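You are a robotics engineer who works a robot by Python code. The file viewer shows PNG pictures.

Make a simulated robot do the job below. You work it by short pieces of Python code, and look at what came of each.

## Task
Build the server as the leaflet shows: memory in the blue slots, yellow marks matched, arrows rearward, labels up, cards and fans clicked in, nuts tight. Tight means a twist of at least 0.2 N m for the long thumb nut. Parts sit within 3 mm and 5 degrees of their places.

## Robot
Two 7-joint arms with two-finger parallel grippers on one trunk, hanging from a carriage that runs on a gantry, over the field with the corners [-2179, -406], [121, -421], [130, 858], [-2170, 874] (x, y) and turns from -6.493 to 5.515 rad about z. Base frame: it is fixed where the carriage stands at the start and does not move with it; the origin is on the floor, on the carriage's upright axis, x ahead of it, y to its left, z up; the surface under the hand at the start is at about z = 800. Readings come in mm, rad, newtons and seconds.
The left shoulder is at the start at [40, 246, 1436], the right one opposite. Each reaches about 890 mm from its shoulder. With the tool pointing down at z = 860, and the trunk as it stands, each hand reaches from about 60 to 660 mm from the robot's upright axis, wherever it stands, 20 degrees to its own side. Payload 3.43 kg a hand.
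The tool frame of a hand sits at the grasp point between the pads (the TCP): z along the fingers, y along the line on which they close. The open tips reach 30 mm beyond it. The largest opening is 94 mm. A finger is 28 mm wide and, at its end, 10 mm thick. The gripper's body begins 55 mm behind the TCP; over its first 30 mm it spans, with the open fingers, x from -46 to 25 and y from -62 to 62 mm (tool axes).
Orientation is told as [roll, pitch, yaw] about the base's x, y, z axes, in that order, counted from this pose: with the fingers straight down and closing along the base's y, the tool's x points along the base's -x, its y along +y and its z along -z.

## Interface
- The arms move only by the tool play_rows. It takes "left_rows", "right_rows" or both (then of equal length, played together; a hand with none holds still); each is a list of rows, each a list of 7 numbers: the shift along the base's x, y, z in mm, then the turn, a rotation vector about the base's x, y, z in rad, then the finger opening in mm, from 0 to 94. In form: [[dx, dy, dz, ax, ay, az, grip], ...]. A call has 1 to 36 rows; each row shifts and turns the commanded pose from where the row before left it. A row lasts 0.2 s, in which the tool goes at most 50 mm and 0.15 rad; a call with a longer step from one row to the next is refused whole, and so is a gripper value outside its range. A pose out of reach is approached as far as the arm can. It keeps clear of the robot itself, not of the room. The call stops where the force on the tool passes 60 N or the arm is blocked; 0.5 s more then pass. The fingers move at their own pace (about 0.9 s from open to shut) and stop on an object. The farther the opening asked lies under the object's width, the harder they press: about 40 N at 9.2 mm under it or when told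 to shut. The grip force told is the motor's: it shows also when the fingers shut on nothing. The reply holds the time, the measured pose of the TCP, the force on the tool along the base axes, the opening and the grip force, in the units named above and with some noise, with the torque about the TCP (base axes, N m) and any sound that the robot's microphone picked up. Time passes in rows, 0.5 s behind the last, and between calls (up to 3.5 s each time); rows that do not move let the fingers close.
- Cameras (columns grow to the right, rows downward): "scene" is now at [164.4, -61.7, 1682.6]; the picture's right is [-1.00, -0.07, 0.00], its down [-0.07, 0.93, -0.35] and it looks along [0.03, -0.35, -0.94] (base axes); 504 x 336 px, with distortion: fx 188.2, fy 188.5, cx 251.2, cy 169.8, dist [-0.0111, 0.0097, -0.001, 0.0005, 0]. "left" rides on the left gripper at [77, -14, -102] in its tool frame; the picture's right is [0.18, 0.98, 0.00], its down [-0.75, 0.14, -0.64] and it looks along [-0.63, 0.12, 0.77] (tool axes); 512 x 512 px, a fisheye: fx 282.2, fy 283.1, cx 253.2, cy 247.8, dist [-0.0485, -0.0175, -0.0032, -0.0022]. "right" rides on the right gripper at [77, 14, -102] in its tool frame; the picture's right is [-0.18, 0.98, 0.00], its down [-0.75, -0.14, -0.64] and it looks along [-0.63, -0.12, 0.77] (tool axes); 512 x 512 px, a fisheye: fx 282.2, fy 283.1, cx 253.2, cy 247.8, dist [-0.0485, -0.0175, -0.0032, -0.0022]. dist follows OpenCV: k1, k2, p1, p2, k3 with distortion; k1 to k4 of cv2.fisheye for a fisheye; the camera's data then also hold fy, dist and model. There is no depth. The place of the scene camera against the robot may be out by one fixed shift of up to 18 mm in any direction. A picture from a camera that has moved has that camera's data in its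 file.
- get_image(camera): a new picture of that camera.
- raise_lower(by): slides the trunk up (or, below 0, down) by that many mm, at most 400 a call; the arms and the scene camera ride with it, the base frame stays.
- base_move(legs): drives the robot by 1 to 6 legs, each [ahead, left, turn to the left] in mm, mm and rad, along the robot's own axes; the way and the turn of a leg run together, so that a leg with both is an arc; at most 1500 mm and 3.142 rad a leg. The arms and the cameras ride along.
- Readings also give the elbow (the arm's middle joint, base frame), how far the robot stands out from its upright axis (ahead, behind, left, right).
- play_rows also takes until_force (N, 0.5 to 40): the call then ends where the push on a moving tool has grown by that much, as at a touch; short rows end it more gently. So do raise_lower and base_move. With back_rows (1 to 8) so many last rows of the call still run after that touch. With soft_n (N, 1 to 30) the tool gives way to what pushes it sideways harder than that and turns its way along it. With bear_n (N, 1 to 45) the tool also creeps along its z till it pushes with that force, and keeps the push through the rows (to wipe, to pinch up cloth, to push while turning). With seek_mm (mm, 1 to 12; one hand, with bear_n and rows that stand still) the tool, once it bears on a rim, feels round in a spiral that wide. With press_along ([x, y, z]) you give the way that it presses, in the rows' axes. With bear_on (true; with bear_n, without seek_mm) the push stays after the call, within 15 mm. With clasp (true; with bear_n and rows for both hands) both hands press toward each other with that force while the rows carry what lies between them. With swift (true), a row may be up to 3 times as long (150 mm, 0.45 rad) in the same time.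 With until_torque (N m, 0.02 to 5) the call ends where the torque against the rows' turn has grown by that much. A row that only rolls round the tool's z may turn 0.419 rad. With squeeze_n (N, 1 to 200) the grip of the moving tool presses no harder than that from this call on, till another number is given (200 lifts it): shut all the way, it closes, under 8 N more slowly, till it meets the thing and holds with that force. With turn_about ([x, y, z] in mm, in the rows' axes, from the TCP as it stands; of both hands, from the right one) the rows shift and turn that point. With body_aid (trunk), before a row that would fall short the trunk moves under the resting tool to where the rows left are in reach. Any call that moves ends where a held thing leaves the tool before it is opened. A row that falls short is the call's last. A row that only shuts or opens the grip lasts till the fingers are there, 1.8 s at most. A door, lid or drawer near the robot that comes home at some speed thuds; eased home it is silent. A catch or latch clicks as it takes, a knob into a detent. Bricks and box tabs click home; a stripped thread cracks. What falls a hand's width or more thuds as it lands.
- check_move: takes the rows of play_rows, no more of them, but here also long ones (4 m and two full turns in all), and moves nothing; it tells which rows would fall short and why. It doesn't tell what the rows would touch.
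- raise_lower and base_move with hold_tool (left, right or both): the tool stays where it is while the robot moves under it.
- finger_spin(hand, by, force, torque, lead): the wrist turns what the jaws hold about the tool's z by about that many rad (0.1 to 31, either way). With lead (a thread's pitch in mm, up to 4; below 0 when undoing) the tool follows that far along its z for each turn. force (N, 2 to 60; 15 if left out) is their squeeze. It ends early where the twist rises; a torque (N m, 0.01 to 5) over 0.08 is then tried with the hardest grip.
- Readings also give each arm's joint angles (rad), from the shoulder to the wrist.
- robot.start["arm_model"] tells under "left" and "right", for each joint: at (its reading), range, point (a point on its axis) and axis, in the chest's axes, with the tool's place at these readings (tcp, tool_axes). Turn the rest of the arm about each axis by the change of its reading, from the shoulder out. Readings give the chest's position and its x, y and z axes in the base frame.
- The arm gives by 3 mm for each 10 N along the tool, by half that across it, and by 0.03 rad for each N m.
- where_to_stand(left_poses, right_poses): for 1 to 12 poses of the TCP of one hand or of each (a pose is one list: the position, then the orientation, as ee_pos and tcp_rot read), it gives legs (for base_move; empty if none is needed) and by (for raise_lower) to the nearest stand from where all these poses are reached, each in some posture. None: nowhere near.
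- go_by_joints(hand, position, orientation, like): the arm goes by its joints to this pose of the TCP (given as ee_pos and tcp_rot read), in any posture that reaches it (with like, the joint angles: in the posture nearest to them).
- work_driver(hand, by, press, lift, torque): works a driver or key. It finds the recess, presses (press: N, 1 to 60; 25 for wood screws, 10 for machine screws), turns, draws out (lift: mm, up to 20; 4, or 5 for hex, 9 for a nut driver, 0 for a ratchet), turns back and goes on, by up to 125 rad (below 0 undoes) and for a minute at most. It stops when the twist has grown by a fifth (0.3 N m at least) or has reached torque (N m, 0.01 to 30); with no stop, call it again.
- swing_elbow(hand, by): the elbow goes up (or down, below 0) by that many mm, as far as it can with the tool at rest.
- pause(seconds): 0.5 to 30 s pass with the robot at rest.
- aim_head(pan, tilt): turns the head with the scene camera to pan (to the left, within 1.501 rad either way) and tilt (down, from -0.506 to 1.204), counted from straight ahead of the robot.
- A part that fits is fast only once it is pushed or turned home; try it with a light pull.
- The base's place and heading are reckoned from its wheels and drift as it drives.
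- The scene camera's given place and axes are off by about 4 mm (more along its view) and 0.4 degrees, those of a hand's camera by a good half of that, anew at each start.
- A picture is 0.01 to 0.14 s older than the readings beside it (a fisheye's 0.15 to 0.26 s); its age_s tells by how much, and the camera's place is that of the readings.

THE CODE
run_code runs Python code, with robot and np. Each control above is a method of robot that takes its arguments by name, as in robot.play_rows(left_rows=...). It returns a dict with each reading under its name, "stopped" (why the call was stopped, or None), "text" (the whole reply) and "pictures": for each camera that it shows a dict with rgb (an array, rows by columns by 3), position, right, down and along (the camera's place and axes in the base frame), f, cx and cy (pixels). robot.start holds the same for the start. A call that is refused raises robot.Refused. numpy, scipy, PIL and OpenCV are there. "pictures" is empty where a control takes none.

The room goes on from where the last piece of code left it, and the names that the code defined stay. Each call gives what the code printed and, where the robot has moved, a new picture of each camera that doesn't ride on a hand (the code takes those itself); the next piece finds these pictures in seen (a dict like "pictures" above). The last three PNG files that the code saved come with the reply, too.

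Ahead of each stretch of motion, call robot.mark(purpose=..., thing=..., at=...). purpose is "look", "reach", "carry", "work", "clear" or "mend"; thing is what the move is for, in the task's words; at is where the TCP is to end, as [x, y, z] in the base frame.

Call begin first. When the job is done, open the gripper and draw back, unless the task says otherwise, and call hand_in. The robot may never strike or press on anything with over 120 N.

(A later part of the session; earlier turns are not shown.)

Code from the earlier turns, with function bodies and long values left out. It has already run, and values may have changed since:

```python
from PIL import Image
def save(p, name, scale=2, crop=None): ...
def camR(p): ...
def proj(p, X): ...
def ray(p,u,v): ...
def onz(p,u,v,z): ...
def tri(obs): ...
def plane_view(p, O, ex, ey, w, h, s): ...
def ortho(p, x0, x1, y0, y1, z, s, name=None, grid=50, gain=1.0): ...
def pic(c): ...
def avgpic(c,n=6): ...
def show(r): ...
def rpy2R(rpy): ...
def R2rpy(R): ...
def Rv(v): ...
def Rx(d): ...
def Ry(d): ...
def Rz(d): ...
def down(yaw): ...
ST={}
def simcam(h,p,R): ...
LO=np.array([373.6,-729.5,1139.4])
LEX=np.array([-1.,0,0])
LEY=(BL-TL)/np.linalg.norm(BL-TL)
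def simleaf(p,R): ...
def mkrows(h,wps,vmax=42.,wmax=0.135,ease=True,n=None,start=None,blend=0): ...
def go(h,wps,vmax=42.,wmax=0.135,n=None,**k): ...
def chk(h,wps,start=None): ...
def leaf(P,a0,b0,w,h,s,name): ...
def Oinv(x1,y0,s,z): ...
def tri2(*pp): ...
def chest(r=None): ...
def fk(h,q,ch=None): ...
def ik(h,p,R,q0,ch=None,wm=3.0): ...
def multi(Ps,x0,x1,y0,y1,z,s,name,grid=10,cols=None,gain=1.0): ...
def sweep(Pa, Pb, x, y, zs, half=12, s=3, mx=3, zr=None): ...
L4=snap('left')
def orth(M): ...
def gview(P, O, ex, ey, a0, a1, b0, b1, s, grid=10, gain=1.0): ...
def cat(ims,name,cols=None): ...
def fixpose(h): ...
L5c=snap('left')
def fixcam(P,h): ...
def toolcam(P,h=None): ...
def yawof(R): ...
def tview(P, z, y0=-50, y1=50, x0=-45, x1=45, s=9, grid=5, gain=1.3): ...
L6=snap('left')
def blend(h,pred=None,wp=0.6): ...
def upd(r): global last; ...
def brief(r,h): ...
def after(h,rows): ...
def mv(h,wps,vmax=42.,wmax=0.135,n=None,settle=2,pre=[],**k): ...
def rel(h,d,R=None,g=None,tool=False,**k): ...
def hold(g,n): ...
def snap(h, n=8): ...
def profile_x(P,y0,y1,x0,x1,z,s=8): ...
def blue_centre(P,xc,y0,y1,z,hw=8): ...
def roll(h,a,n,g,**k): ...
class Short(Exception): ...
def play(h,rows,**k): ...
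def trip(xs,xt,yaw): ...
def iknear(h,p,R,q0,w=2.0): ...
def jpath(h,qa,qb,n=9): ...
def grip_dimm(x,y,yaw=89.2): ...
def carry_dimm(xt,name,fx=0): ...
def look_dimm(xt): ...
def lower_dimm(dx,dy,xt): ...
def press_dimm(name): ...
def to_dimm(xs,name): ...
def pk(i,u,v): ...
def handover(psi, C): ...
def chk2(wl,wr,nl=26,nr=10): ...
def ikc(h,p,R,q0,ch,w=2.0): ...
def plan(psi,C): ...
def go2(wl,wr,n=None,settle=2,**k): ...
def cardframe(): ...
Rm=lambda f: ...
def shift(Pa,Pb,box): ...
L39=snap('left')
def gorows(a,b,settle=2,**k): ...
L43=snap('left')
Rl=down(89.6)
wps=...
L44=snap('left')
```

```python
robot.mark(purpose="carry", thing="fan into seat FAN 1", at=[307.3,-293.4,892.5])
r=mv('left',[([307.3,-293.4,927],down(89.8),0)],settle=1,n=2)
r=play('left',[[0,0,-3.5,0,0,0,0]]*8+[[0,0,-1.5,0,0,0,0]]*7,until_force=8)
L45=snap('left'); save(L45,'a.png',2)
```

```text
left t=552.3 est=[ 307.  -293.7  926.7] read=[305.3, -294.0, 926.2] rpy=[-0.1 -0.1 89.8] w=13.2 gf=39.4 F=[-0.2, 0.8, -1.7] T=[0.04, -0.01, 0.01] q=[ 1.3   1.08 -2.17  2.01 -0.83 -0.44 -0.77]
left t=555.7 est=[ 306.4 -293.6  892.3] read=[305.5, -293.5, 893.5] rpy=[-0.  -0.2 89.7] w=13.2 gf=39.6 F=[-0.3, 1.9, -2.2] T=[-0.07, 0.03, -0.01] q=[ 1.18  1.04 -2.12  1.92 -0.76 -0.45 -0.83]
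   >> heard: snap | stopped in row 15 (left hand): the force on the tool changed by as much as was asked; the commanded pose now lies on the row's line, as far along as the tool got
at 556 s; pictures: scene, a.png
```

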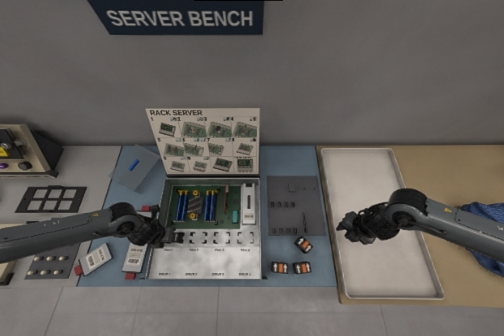

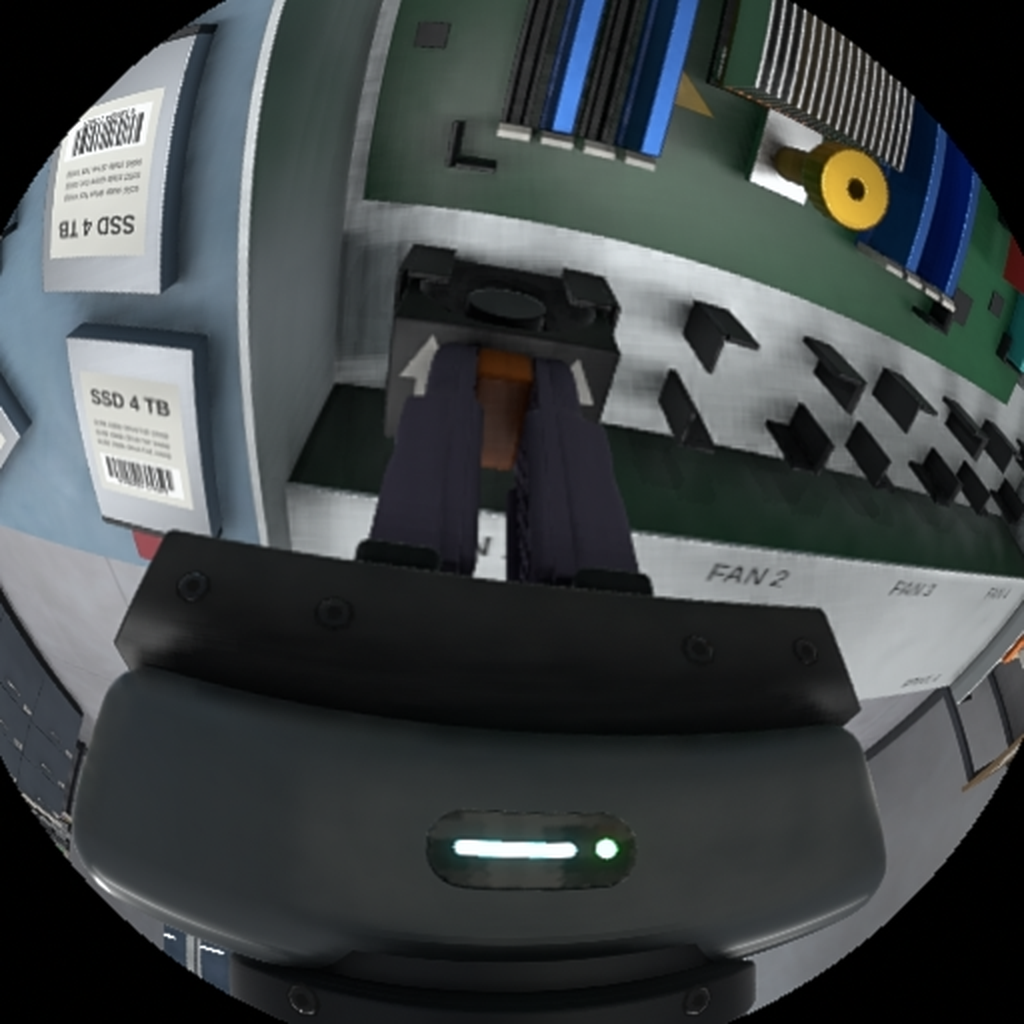

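```python
def tug(h,P0,boxes=None):
    r=play(h,[[0,0,0.4,0,0,0,0]]*5+hold(0,2),until_force=2)
    P=snap(h)
    print('shift',[shift(P0,P,b) for b in (boxes or [(190,10,330,100),(340,130,450,230)])])
    return r
robot.mark(purpose="work", thing="light pull on the fan", at=[306.4,-293.6,893])
r=tug('left',L45)
Rd=down(85.7)
wD=[([306,-293,930],None,26),([280,-285,950],None,26),([-100,-190,950],Rd,30),([-139.6,-176,935],Rd,30),([-139.6,-176,915],Rd,30)]
chk('left',wD+[([-139.6,-176,888],Rd,30),([-139.6,-176,995],Rd,30),([205,-293,985],Rl,30),([205,-293,892],Rl,30)])
```

```text
left t=557.0 est=[ 306.4 -293.6  892.3] read=[305.5, -293.5, 893.5] rpy=[-0.  -0.2 89.7] w=13.2 gf=40.2 F=[-2.1, 1.9, -2.4] T=[-0.06, -0.04, -0.02] q=[ 1.18  1.04 -2.12  1.92 -0.76 -0.45 -0.83]
   >> stopped in row 4 (left hand): the force on the tool changed by as much as was asked; the commanded pose now lies on the row's line, as far along as the tool got
shift [array([0.04, 0.02], dtype=float32), array([-0.03, -0.01], dtype=float32)]
every row is in reach
at 557 s; pictures: scene
```

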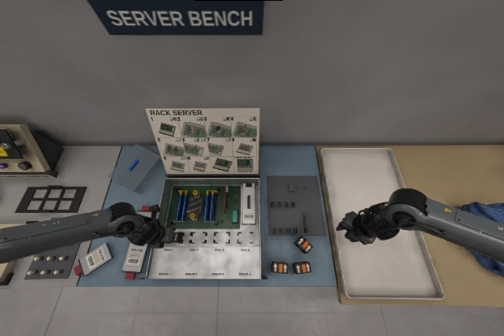

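```python
robot.mark(purpose="clear", thing="fan 1", at=[306,-293,930])
r=play('left',hold(26,1))
robot.mark(purpose="reach", thing="second fan", at=[-139.6,-176,915])
r=mv('left',wD,vmax=40)
L46=snap('left'); save(L46,'a.png',2)
tview(L46,ST['left']['p'][2]-856.5,-45,45,-40,40,s=9,grid=5,gain=1.4).save('b.png')
```

```text
left t=558.0 est=[ 306.6 -294.1  892.2] read=[305.1, -293.9, 892.0] rpy=[-0.  -0.2 89.7] w=26.4 gf=0.1 F=[0.2, 0.4, -0.1] T=[-0.04, 0.01, 0.06] q=[ 1.18  1.04 -2.12  1.92 -0.76 -0.45 -0.83]
left t=561.5 est=[-139.8 -175.6  915. ] read=[-140.6, -174.6, 915.4] rpy=[-0.   0.1 85.9] w=30.4 gf=0.0 F=[-0.6, 0.0, -0.2] T=[-0.02, 0.02, -0.01] q=[ 1.03 -0.3  -2.04  1.52 -1.25 -0.49  0.23]
at 561 s; pictures: scene, a.png, b.png
```

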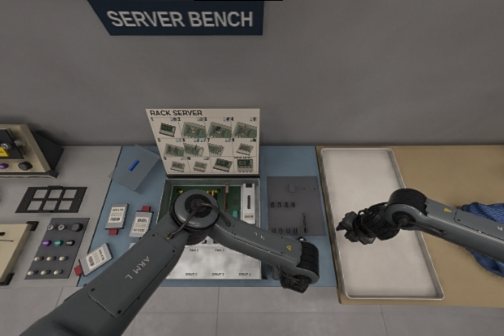

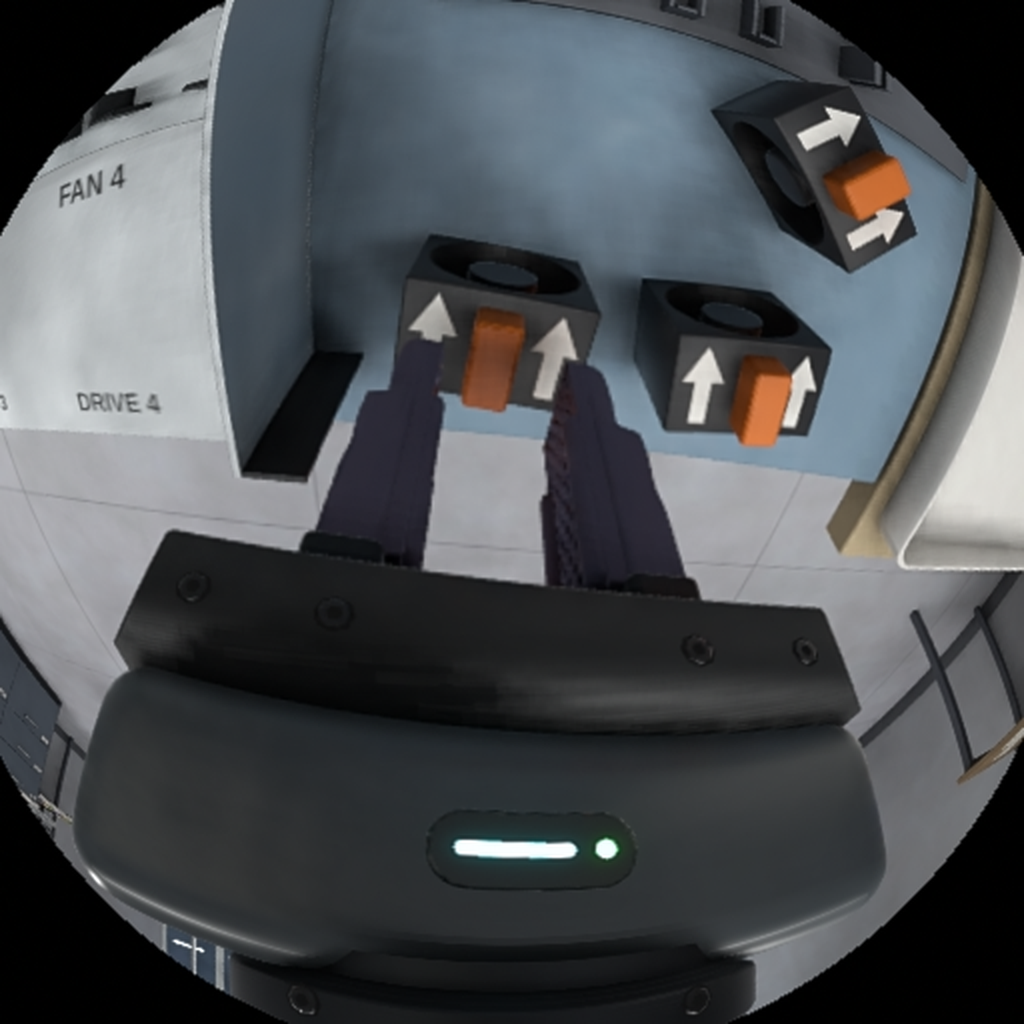

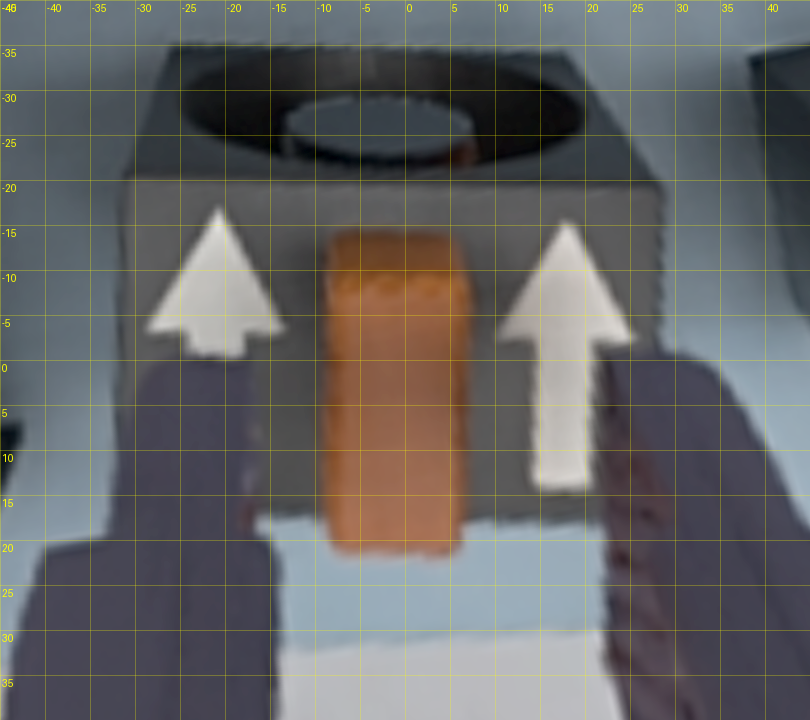

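```python
def fangrip(h,dx,dy,dyaw,z=888.6):
    p=ST[h]['p']+ST[h]['R']@np.array([dx,dy,0]); y=yawof(ST[h]['R'])[2]+dyaw
    r=mv(h,[([p[0],p[1],z+13],down(y),26),([p[0],p[1],z],None,26)],vmax=14,settle=1)
    r=play(h,hold(0,2))
    P=snap(h); tview(P,ST[h]['p'][2]-856.5,-45,45,-40,40,s=7,grid=5,gain=1.4).save('g.png')
    assert 12<ST[h]['w']<15
    return P
L47=fangrip('left',1.0,-1.8,-1.1)
robot.mark(purpose="carry", thing="fan to seat FAN 2", at=[204,-293,930])
p=ST['left']['p']
wps=[([p[0],p[1],925],None,0),([-135,-186,975],None,0),([-100,-205,998],Rl,0),([160,-285,990],Rl,0),([201,-292,968],Rl,0),([204,-293,950],Rl,0),([204,-293,932],Rl,0)]
chk('left',wps)
r=mv('left',wps,vmax=38,settle=2)
L48=snap('left'); save(L48,'a.png',2)
multi([L48],90,280,-345,-255,805,7,'b.png',grid=5,gain=1.3)
```

```text
left t=562.6 est=[-138.4 -177.1  889. ] read=[-139.6, -176.9, 890.3] rpy=[-0.1  0.1 84.9] w=26.3 gf=0.0 F=[0.1, -0.2, 0.5] T=[-0.02, 0.02, 0.01] q=[ 0.99 -0.3  -2.07  1.45 -1.2  -0.52  0.14]
left t=563.5 est=[-138.4 -177.1  889.4] read=[-139.4, -176.9, 890.2] rpy=[-0.1  0.1 84.7] w=13.2 gf=40.4 F=[0.0, -0.7, 0.3] T=[0.02, 0.03, -0.02] q=[ 0.99 -0.3  -2.07  1.45 -1.2  -0.51  0.13]
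every row is in reach
left t=566.8 est=[ 203.9 -293.4  931.4] read=[203.5, -293.5, 930.9] rpy=[-0.  -0.  89.7] w=13.2 gf=39.9 F=[-0.3, 0.4, -2.3] T=[-0.03, 0.04, 0.01] q=[ 1.31  0.77 -2.17  2.04 -0.92 -0.5  -0.41]
at 567 s; pictures: scene, g.png, a.png, b.png
```

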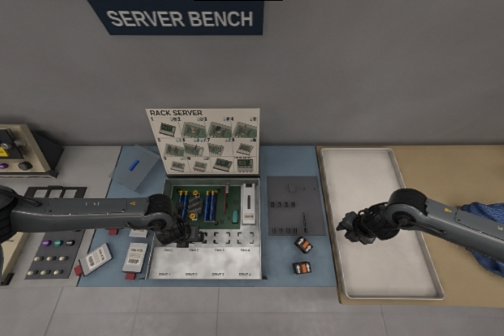

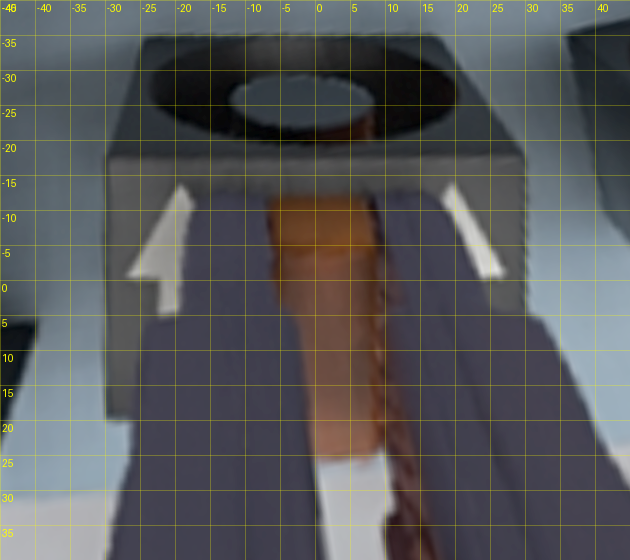

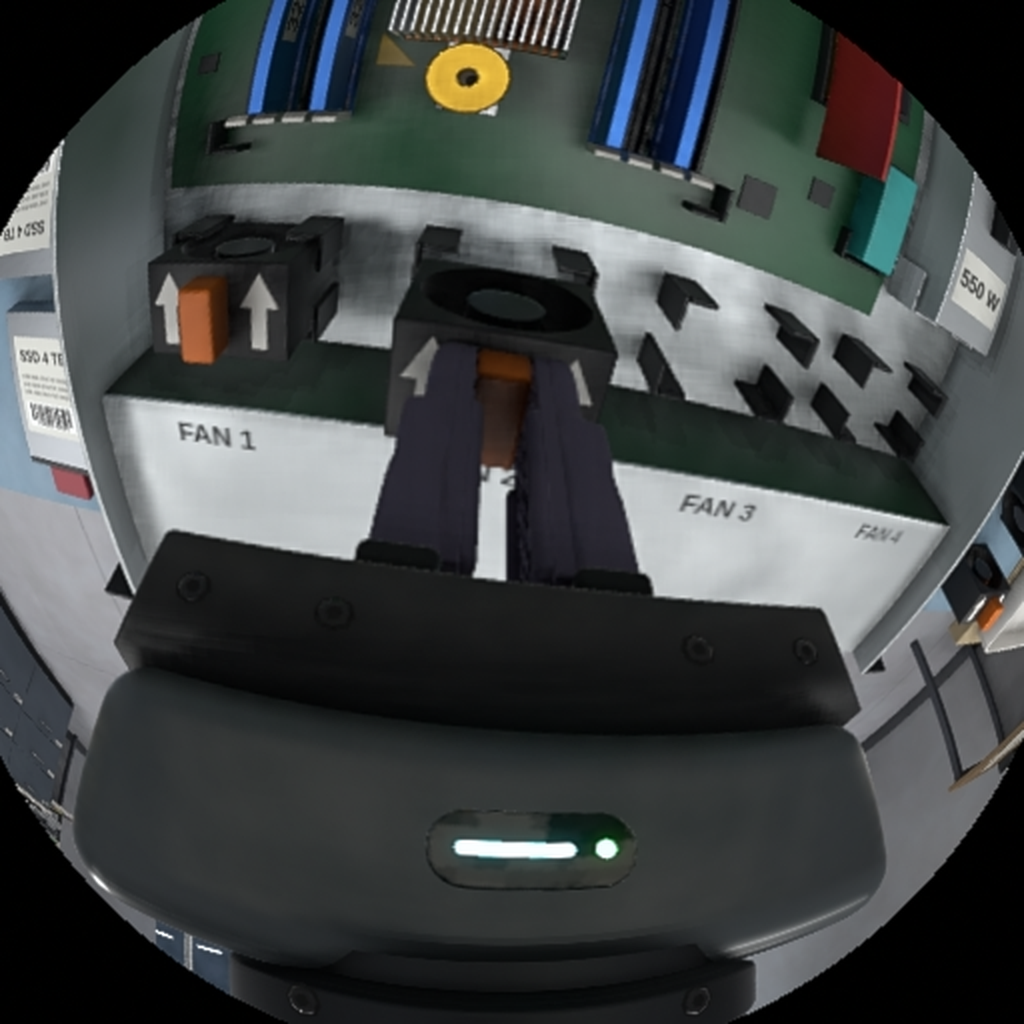

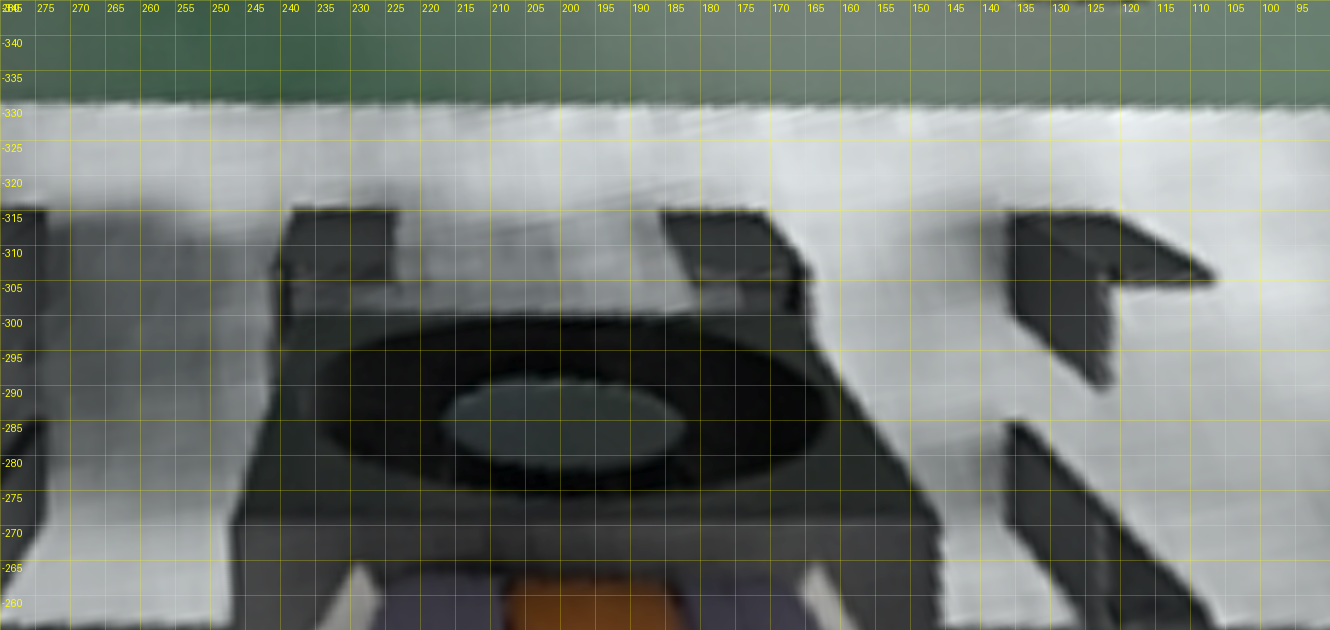

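```python
def fanin(h,x,y,yaw=None):
    d=np.array([x,y])-ST[h]['p'][:2]; z=ST[h]['p'][2]
    rz=0 if yaw is None else np.radians(yaw-yawof(ST[h]['R'])[2])
    dz=(z-925)/2
    rows=[[d[0]/2,d[1]/2,-dz,0,0,rz/2,0]]*2+[[0,0,-3.5,0,0,0,0]]*8+[[0,0,-1.5,0,0,0,0]]*10
    rows=[[float(v) for v in r_] for r_ in rows]
    return play(h,rows,until_force=10)
robot.mark(purpose="work", thing="fan into seat FAN 2", at=[204.6,-293.8,893])
r=fanin('left',204.6,-293.8)
L49=snap('left'); save(L49,'a.png',2)
if 'snap' in r['text']:
    robot.mark(purpose="work", thing="light pull on the fan", at=[204.6,-293.8,894])
    r=tug('left',L49)
```

```text
left t=570.4 est=[ 203.3 -293.7  893.8] read=[202.0, -292.7, 894.0] rpy=[-0.   0.1 89.8] w=13.2 gf=39.9 F=[0.3, -0.1, 0.6] T=[-0.08, -0.01, 0.0] q=[ 1.23  0.74 -2.18  1.94 -0.83 -0.52 -0.48]
   >> heard: snap | stopped in row 15 (left hand): the force on the tool changed by as much as was asked; the commanded pose now lies on the row's line, as far along as the tool got
left t=571.4 est=[ 203.3 -293.8  893.8] read=[202.0, -292.7, 894.0] rpy=[-0.   0.1 89.8] w=13.2 gf=40.2 F=[-2.0, 0.9, -3.0] T=[-0.03, 0.05, 0.0] q=[ 1.23  0.74 -2.18  1.94 -0.83 -0.52 -0.49]
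   >> stopped in row 2 (left hand): the force on the tool changed by as much as was asked; the commanded pose now lies on the row's line, as far along as the tool got
shift [array([ 0.06, -0.01], dtype=float32), array([ 0.01, -0.02], dtype=float32)]
at 571 s; pictures: scene, a.png
```

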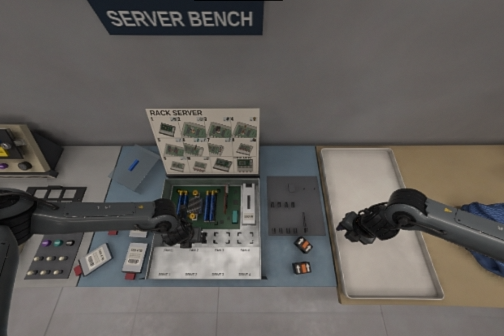

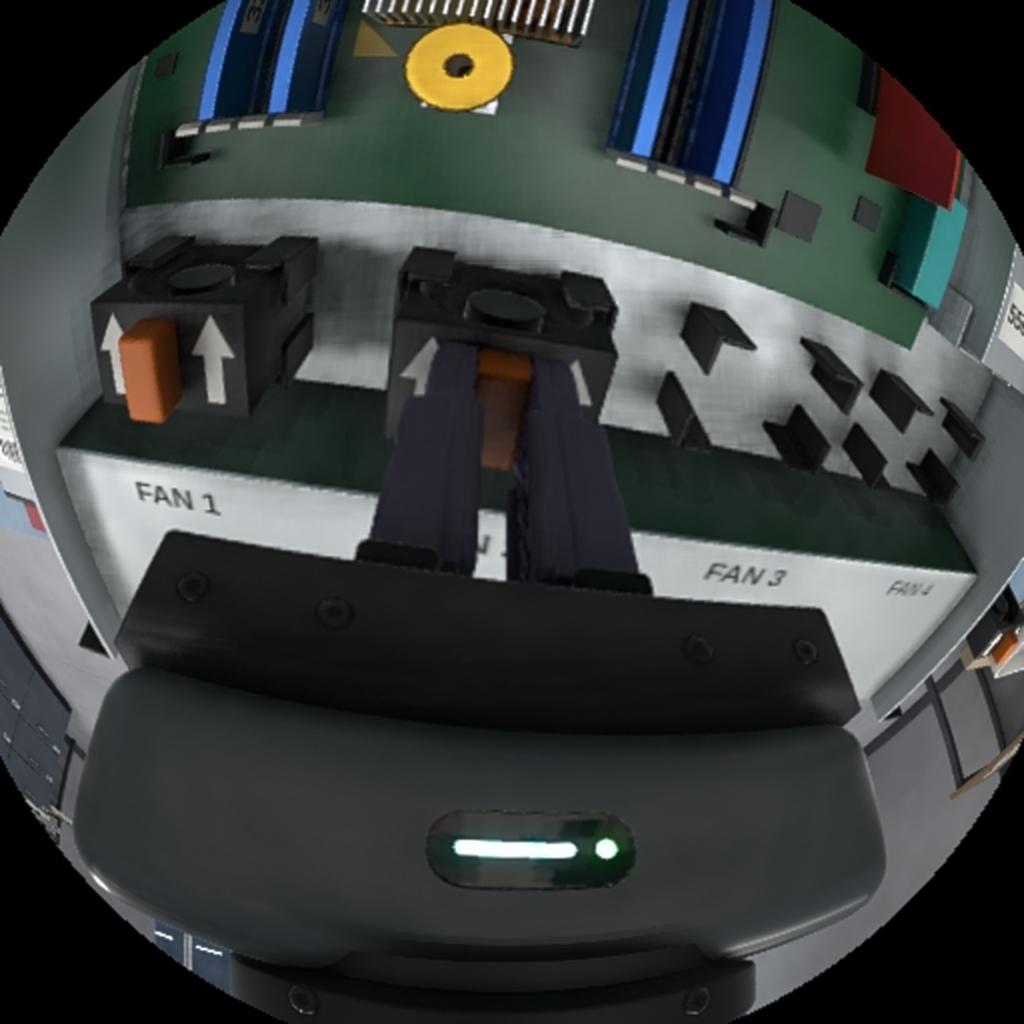

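```python
for n in ['L4','L5c','L6','L39','L44']:
    P=globals()[n]; print(n,np.round(P['position']),np.round(P['along'],2))
multi([L4,L5c,L6,L39],420,740,-790,-480,860,2,'b.png',grid=20,gain=1.2,cols=2)
```

```text
L4 [ 355. -404. 1069.] [ 0.32 -0.64 -0.7 ]
L5c [ 522. -422. 1106.] [-0.32 -0.62 -0.72]
L6 [ 524. -424. 1106.] [-0.32 -0.62 -0.72]
L39 [ 170. -330. 1093.] [ 0.11 -0.63 -0.77]
L44 [ 314. -365. 1035.] [-0.12  0.63 -0.77]
at 571 s; pictures: b.png
```

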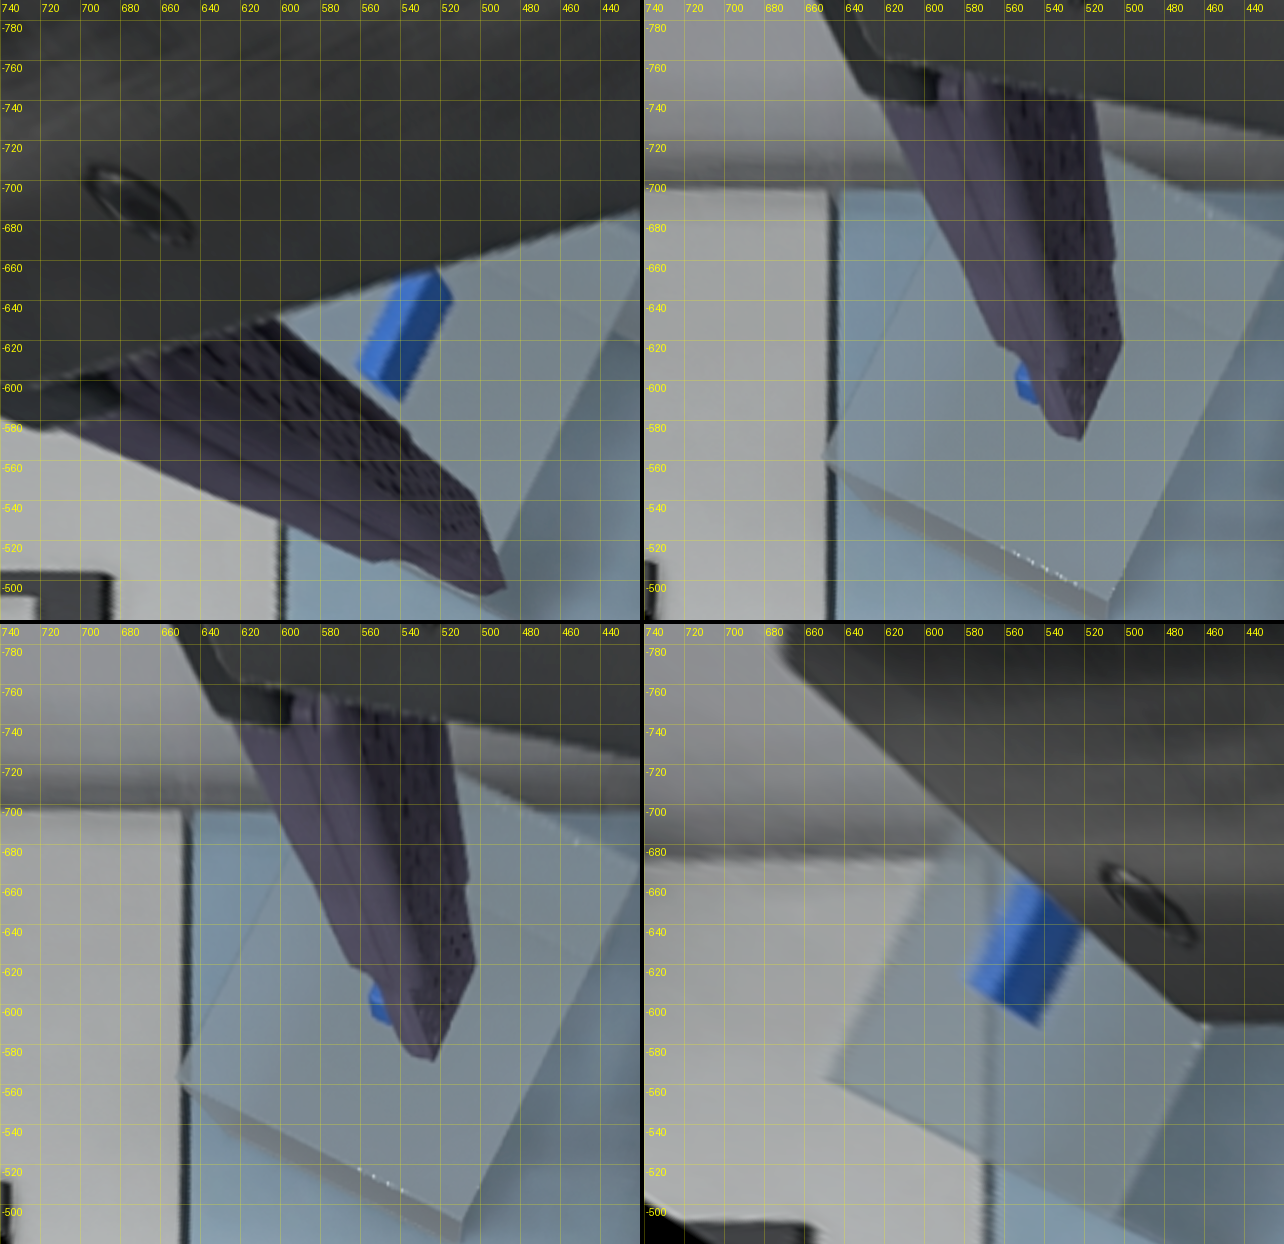

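```python
print(LO,LEX,LEY)
Sx=avgpic('scene')
leaf(Sx,0,0,430,320,2.5,'a.png')
# rank stored pictures by resolution at the lower right of the leaflet
cands=[]
for n,P in list(globals().items()):
    if isinstance(P,dict) and 'rgb' in P and 'position' in P and (n[0] in 'LRS'):
        for nm,(a,b) in dict(s9=(300,270),s10=(385,270)).items():
            X=LO+a*LEX+b*LEY
            try:
                u=proj(P,X)[0]; u1=proj(P,X+10*LEX)[0]; u2=proj(P,X+10*LEY)[0]
            except Exception as e: continue
            d=X-P['position']
            if d@P['along']>0 and 10<u[0]<502 and 10<u[1]<(290 if n[0] in 'LR' else 330):
                cands.append((nm,n,round(float(abs(np.cross(u1-u,u2-u)))**.5,1),np.round(u)))
for c in sorted(cands,key=lambda c:(c[0],-c[2])): print(c)
```

```text
[ 373.6 -729.5 1139.4] [-1.  0.  0.] [ 0.     0.499 -0.867]
('s10', 'R12', 13.1, array([448.,  59.]))
('s10', 'R58', 10.8, array([310.,  43.]))
('s10', 'R59', 10.8, array([310.,  43.]))
('s10', 'R60', 10.8, array([310.,  43.]))
('s10', 'L29', 10.6, array([117.,  99.]))
('s10', 'L30', 10.6, array([116.,  99.]))
('s10', 'L28', 8.8, array([132.,  87.]))
('s10', 'L1', 7.3, array([162., 246.]))
('s10', 'L3', 6.4, array([ 29., 248.]))
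('s10', 'R2', 6.3, array([341., 264.]))
('s10', 'R2_', 6.3, array([341., 264.]))
('s10', 'R61', 6.1, array([67., 67.]))
('s10', 'R62', 6.1, array([67., 67.]))
('s10', 'R63', 6.1, array([67., 67.]))
('s10', 'R0', 3.3, array([54., 17.]))
('s10', 'L5', 2.9, array([ 40., 259.]))
('s10', 'L5b', 2.9, array([ 40., 259.]))
('s10', 'L5c', 2.9, array([ 40., 260.]))
('s10', 'L6', 2.9, array([ 39., 260.]))
('s10', 'L7', 2.9, array([ 39., 260.]))
('s10', 'L8', 2.9, array([ 39., 260.]))
('s10', 'L9', 2.9, array([ 39., 259.]))
('s10', 'L10', 2.9, array([ 39., 259.]))
('s10', 'L11', 2.9, array([ 39., 259.]))
('s10', 'L12', 2.9, array([ 39., 259.]))
('s10', 'L13', 2.9, array([ 39., 259.]))
('s10', 'L14', 2.9, array([ 39., 259.]))
('s10', 'L15', 2.9, array([ 39., 259.]))
('s10', 'L16', 2.9, array([ 39., 259.]))
('s10', 'L17', 2.9, array([ 39., 259.]))
('s10', 'L18', 2.9, array([ 39., 259.]))
('s10', 'L19', 2.9, array([ 39., 259.]))
('s10', 'L20', 2.9, array([ 39., 259.]))
('s10', 'L21', 2.9, array([ 39., 259.]))
('s10', 'L22', 2.9, array([ 39., 259.]))
('s10', 'L23', 2.9, array([ 39., 259.]))
('s10', 'L24', 2.9, array([ 39., 259.]))
('s10', 'L25', 2.9, array([ 39., 259.]))
('s10', 'L26', 2.9, array([ 39., 259.]))
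('s10', 'S3', 2.1, array([317., 190.]))
('s10', 'S0', 2.0, array([295., 126.]))
('s10', 'S1', 2.0, array([276., 160.]))
('s10', 'S2', 2.0, array([276., 160.]))
('s10', 'Sx', 2.0, array([249., 166.]))
('s9', 'R58', 9.5, array([318., 126.]))
('s9', 'R59', 9.5, array([318., 126.]))
('s9', 'R60', 9.5, array([318., 126.]))
('s9', 'L27', 8.7, array([146.,  68.]))
('s9', 'L29', 8.7, array([101., 189.]))
('s9', 'L30', 8.7, array([101., 189.]))
('s9', 'L3', 8.3, array([ 80., 258.]))
('s9', 'R66', 8.2, array([30., 38.]))
('s9', 'L28', 7.7, array([115., 166.]))
('s9', 'L1', 7.6, array([227., 256.]))
('s9', 'R21', 6.3, array([480.,  42.]))
('s9', 'R0', 5.6, array([51., 51.]))
('s9', 'R2', 5.5, array([389., 268.]))
('s9', 'R2_', 5.5, array([389., 268.]))
('s9', 'R22', 5.4, array([484.,  43.]))
('s9', 'R61', 4.8, array([ 39., 105.]))
('s9', 'R62', 4.8, array([ 39., 105.]))
('s9', 'R63', 4.8, array([ 39., 105.]))
('s9', 'L5', 3.6, array([ 58., 258.]))
('s9', 'L5b', 3.6, array([ 58., 258.]))
('s9', 'L5c', 3.6, array([ 58., 259.]))
('s9', 'L6', 3.6, array([ 57., 258.]))
('s9', 'L7', 3.6, array([ 57., 258.]))
('s9', 'L8', 3.6, array([ 57., 258.]))
('s9', 'L9', 3.6, array([ 56., 257.]))
('s9', 'L10', 3.6, array([ 56., 257.]))
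('s9', 'L11', 3.6, array([ 56., 257.]))
('s9', 'L12', 3.6, array([ 56., 257.]))
('s9', 'L13', 3.6, array([ 56., 257.]))
('s9', 'L14', 3.6, array([ 56., 257.]))
('s9', 'L15', 3.6, array([ 56., 257.]))
('s9', 'L16', 3.6, array([ 56., 257.]))
('s9', 'L17', 3.6, array([ 56., 257.]))
('s9', 'L18', 3.6, array([ 56., 257.]))
('s9', 'L19', 3.6, array([ 56., 257.]))
('s9', 'L20', 3.6, array([ 56., 257.]))
('s9', 'L21', 3.6, array([ 56., 257.]))
('s9', 'L22', 3.6, array([ 56., 257.]))
('s9', 'L23', 3.6, array([ 56., 257.]))
('s9', 'L24', 3.6, array([ 56., 257.]))
('s9', 'L25', 3.6, array([ 56., 257.]))
('s9', 'L26', 3.6, array([ 56., 257.]))
('s9', 'S0', 2.0, array([278., 125.]))
('s9', 'S1', 2.0, array([258., 161.]))
('s9', 'S2', 2.0, array([258., 161.]))
('s9', 'S3', 2.0, array([298., 184.]))
('s9', 'Sx', 2.0, array([231., 166.]))
at 571 s; pictures: a.png
```

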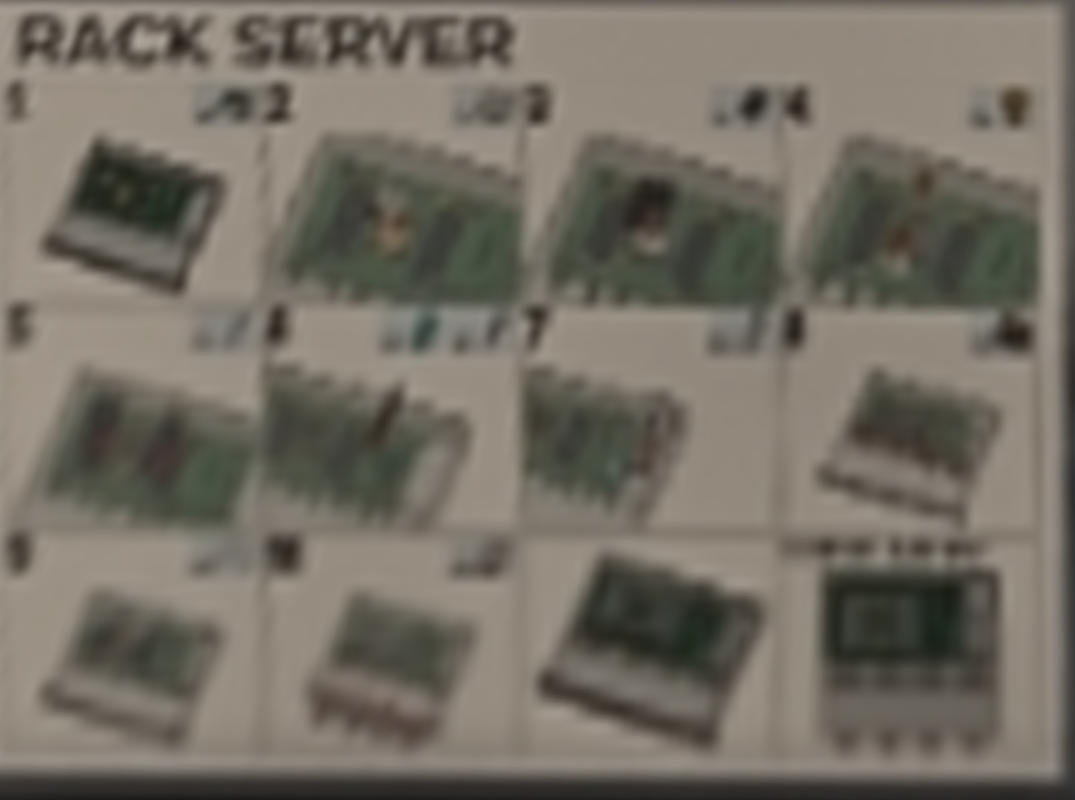

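```python
def best(a,b,k=3):
    c=[]
    for n,P in list(globals().items()):
        if isinstance(P,dict) and 'rgb' in P and 'position' in P and (n[0] in 'LR'):
            X=LO+a*LEX+b*LEY
            u=proj(P,X)[0]; u1=proj(P,X+10*LEX)[0]; u2=proj(P,X+10*LEY)[0]
            if (X-P['position'])@P['along']>0 and np.linalg.norm(u-[253,248])<235 and u[1]<265:
                d1,d2=u1-u,u2-u
                c.append((float(np.linalg.svd(np.c_[d1,d2])[1][1]),n))
    return sorted(c)[::-1][:k]
print(best(50,265,6),best(155,265,6),best(365,265,6),best(260,265,6))
ims=[]
for n,(a,b) in [(best(50,265)[0][1],(0,210)),('L1',(0,210)),(best(155,265)[0][1],(105,210)),('R58',(210,210)),('R58',(315,210)),('L29',(315,210))]:
    ims.append(Image.fromarray(plane_view(globals()[n],LO+a*LEX+b*LEY,LEX,LEY,110,100,4.5)))
C=Image.new('RGB',(1500,910))
for i,I in enumerate(ims): C.paste(I,(500*(i%3),455*(i//3)))
C.save('a.png')
```

```text
[(10.664039007117484, 'L4'), (6.318442259604068, 'L5b'), (6.318442259604068, 'L5'), (6.296565019596142, 'L5c'), (6.260880218314176, 'L9'), (6.260880218314176, 'L26')] [(14.005686605605183, 'R32'), (7.22655164042248, 'L4'), (6.356055936441636, 'R0'), (5.582031206783181, 'L27'), (4.9305005356041205, 'R60'), (4.9305005356041205, 'R59')] [(9.500397051225855, 'R60'), (9.500397051225855, 'R59'), (9.500397051225855, 'R58'), (8.394856592846304, 'L30'), (8.39261058989311, 'L29'), (7.336432656761595, 'L1')] [(7.352532953953182, 'R60'), (7.352532953953182, 'R59'), (7.352532953953182, 'R58'), (7.323400163758596, 'L1'), (7.1469685069593325, 'L27'), (6.0026709292963965, 'L30')]
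at 571 s; pictures: a.png
```

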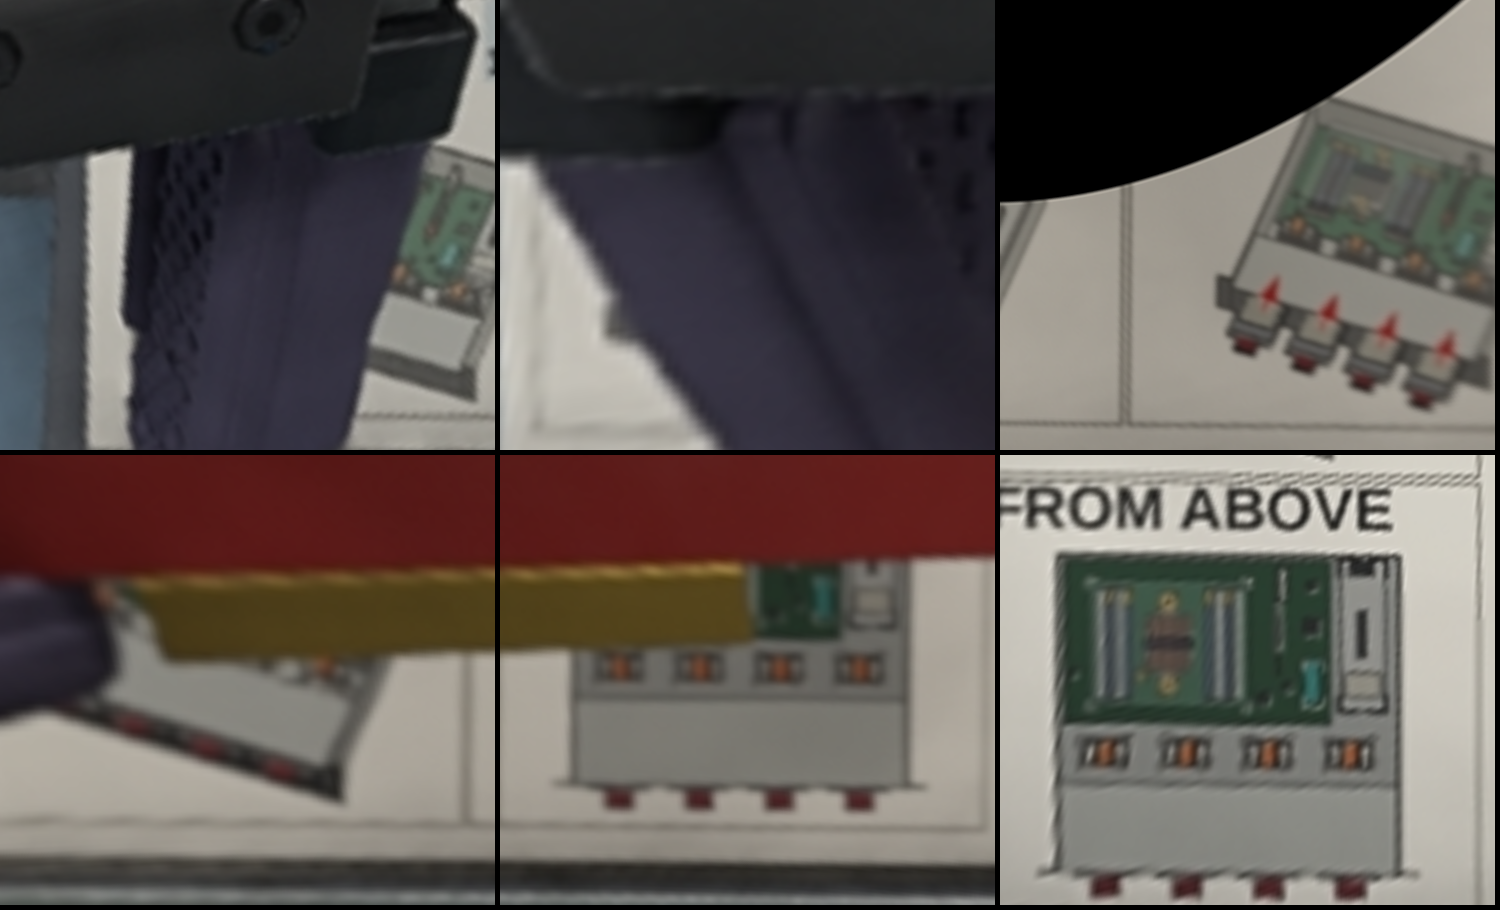

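```python
robot.mark(purpose="clear", thing="fan 2", at=[204,-293,935])
r=play('left',hold(26,1))
a=mkrows('left',[([203.5,-293.7,930],None,26),([230,-320,965],None,26),([400,-490,1000],down(63),34)])
b=mkrows('right',[([-255,-263,950],down(46),30),([-242.5,-258.5,932],down(46),30),([-242.5,-258.5,915],down(46),30)],n=len(a))
robot.mark(purpose="reach", thing="third fan (right hand)", at=[-242.5,-258.5,915])
gorows(a,b)
R70=snap('right'); L50=snap('left'); save(R70,'a.png',2); save(L50,'c.png',2)
tview(R70,ST['right']['p'][2]-856,-45,45,-40,40,s=9,grid=5,gain=1.4).save('b.png')
```

```text
left t=572.2 est=[ 203.9 -293.4  893.9] read=[203.1, -292.5, 894.4] rpy=[-0.   0.1 89.9] w=26.2 gf=0.0 F=[-0.4, -0.5, 0.2] T=[0.0, 0.01, 0.03] q=[ 1.23  0.74 -2.18  1.94 -0.83 -0.51 -0.49]
left t=574.5 est=[ 399.5 -490.4 1000.5] read=[397.2, -490.4, 1000.7] rpy=[ 0.1 -0.1 62.8] w=34.1 gf=0.0 F=[-0.9, -1.2, 0.3] T=[0.0, -0.02, 0.01] q=[ 1.56  0.93 -2.13  1.45 -1.    0.06 -1.5 ]
right t=574.5 est=[-242.3 -258.1  915.4] read=[-242.3, -258.9, 916.1] rpy=[ 0.   0.1 46. ] w=29.5 gf=0.1 F=[0.4, -1.4, -0.7] T=[0.03, 0.01, -0.01] q=[ 1.06  0.87 -1.95  2.05 -0.99 -0.64  0.25]
at 575 s; pictures: scene, a.png, c.png, b.png
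```

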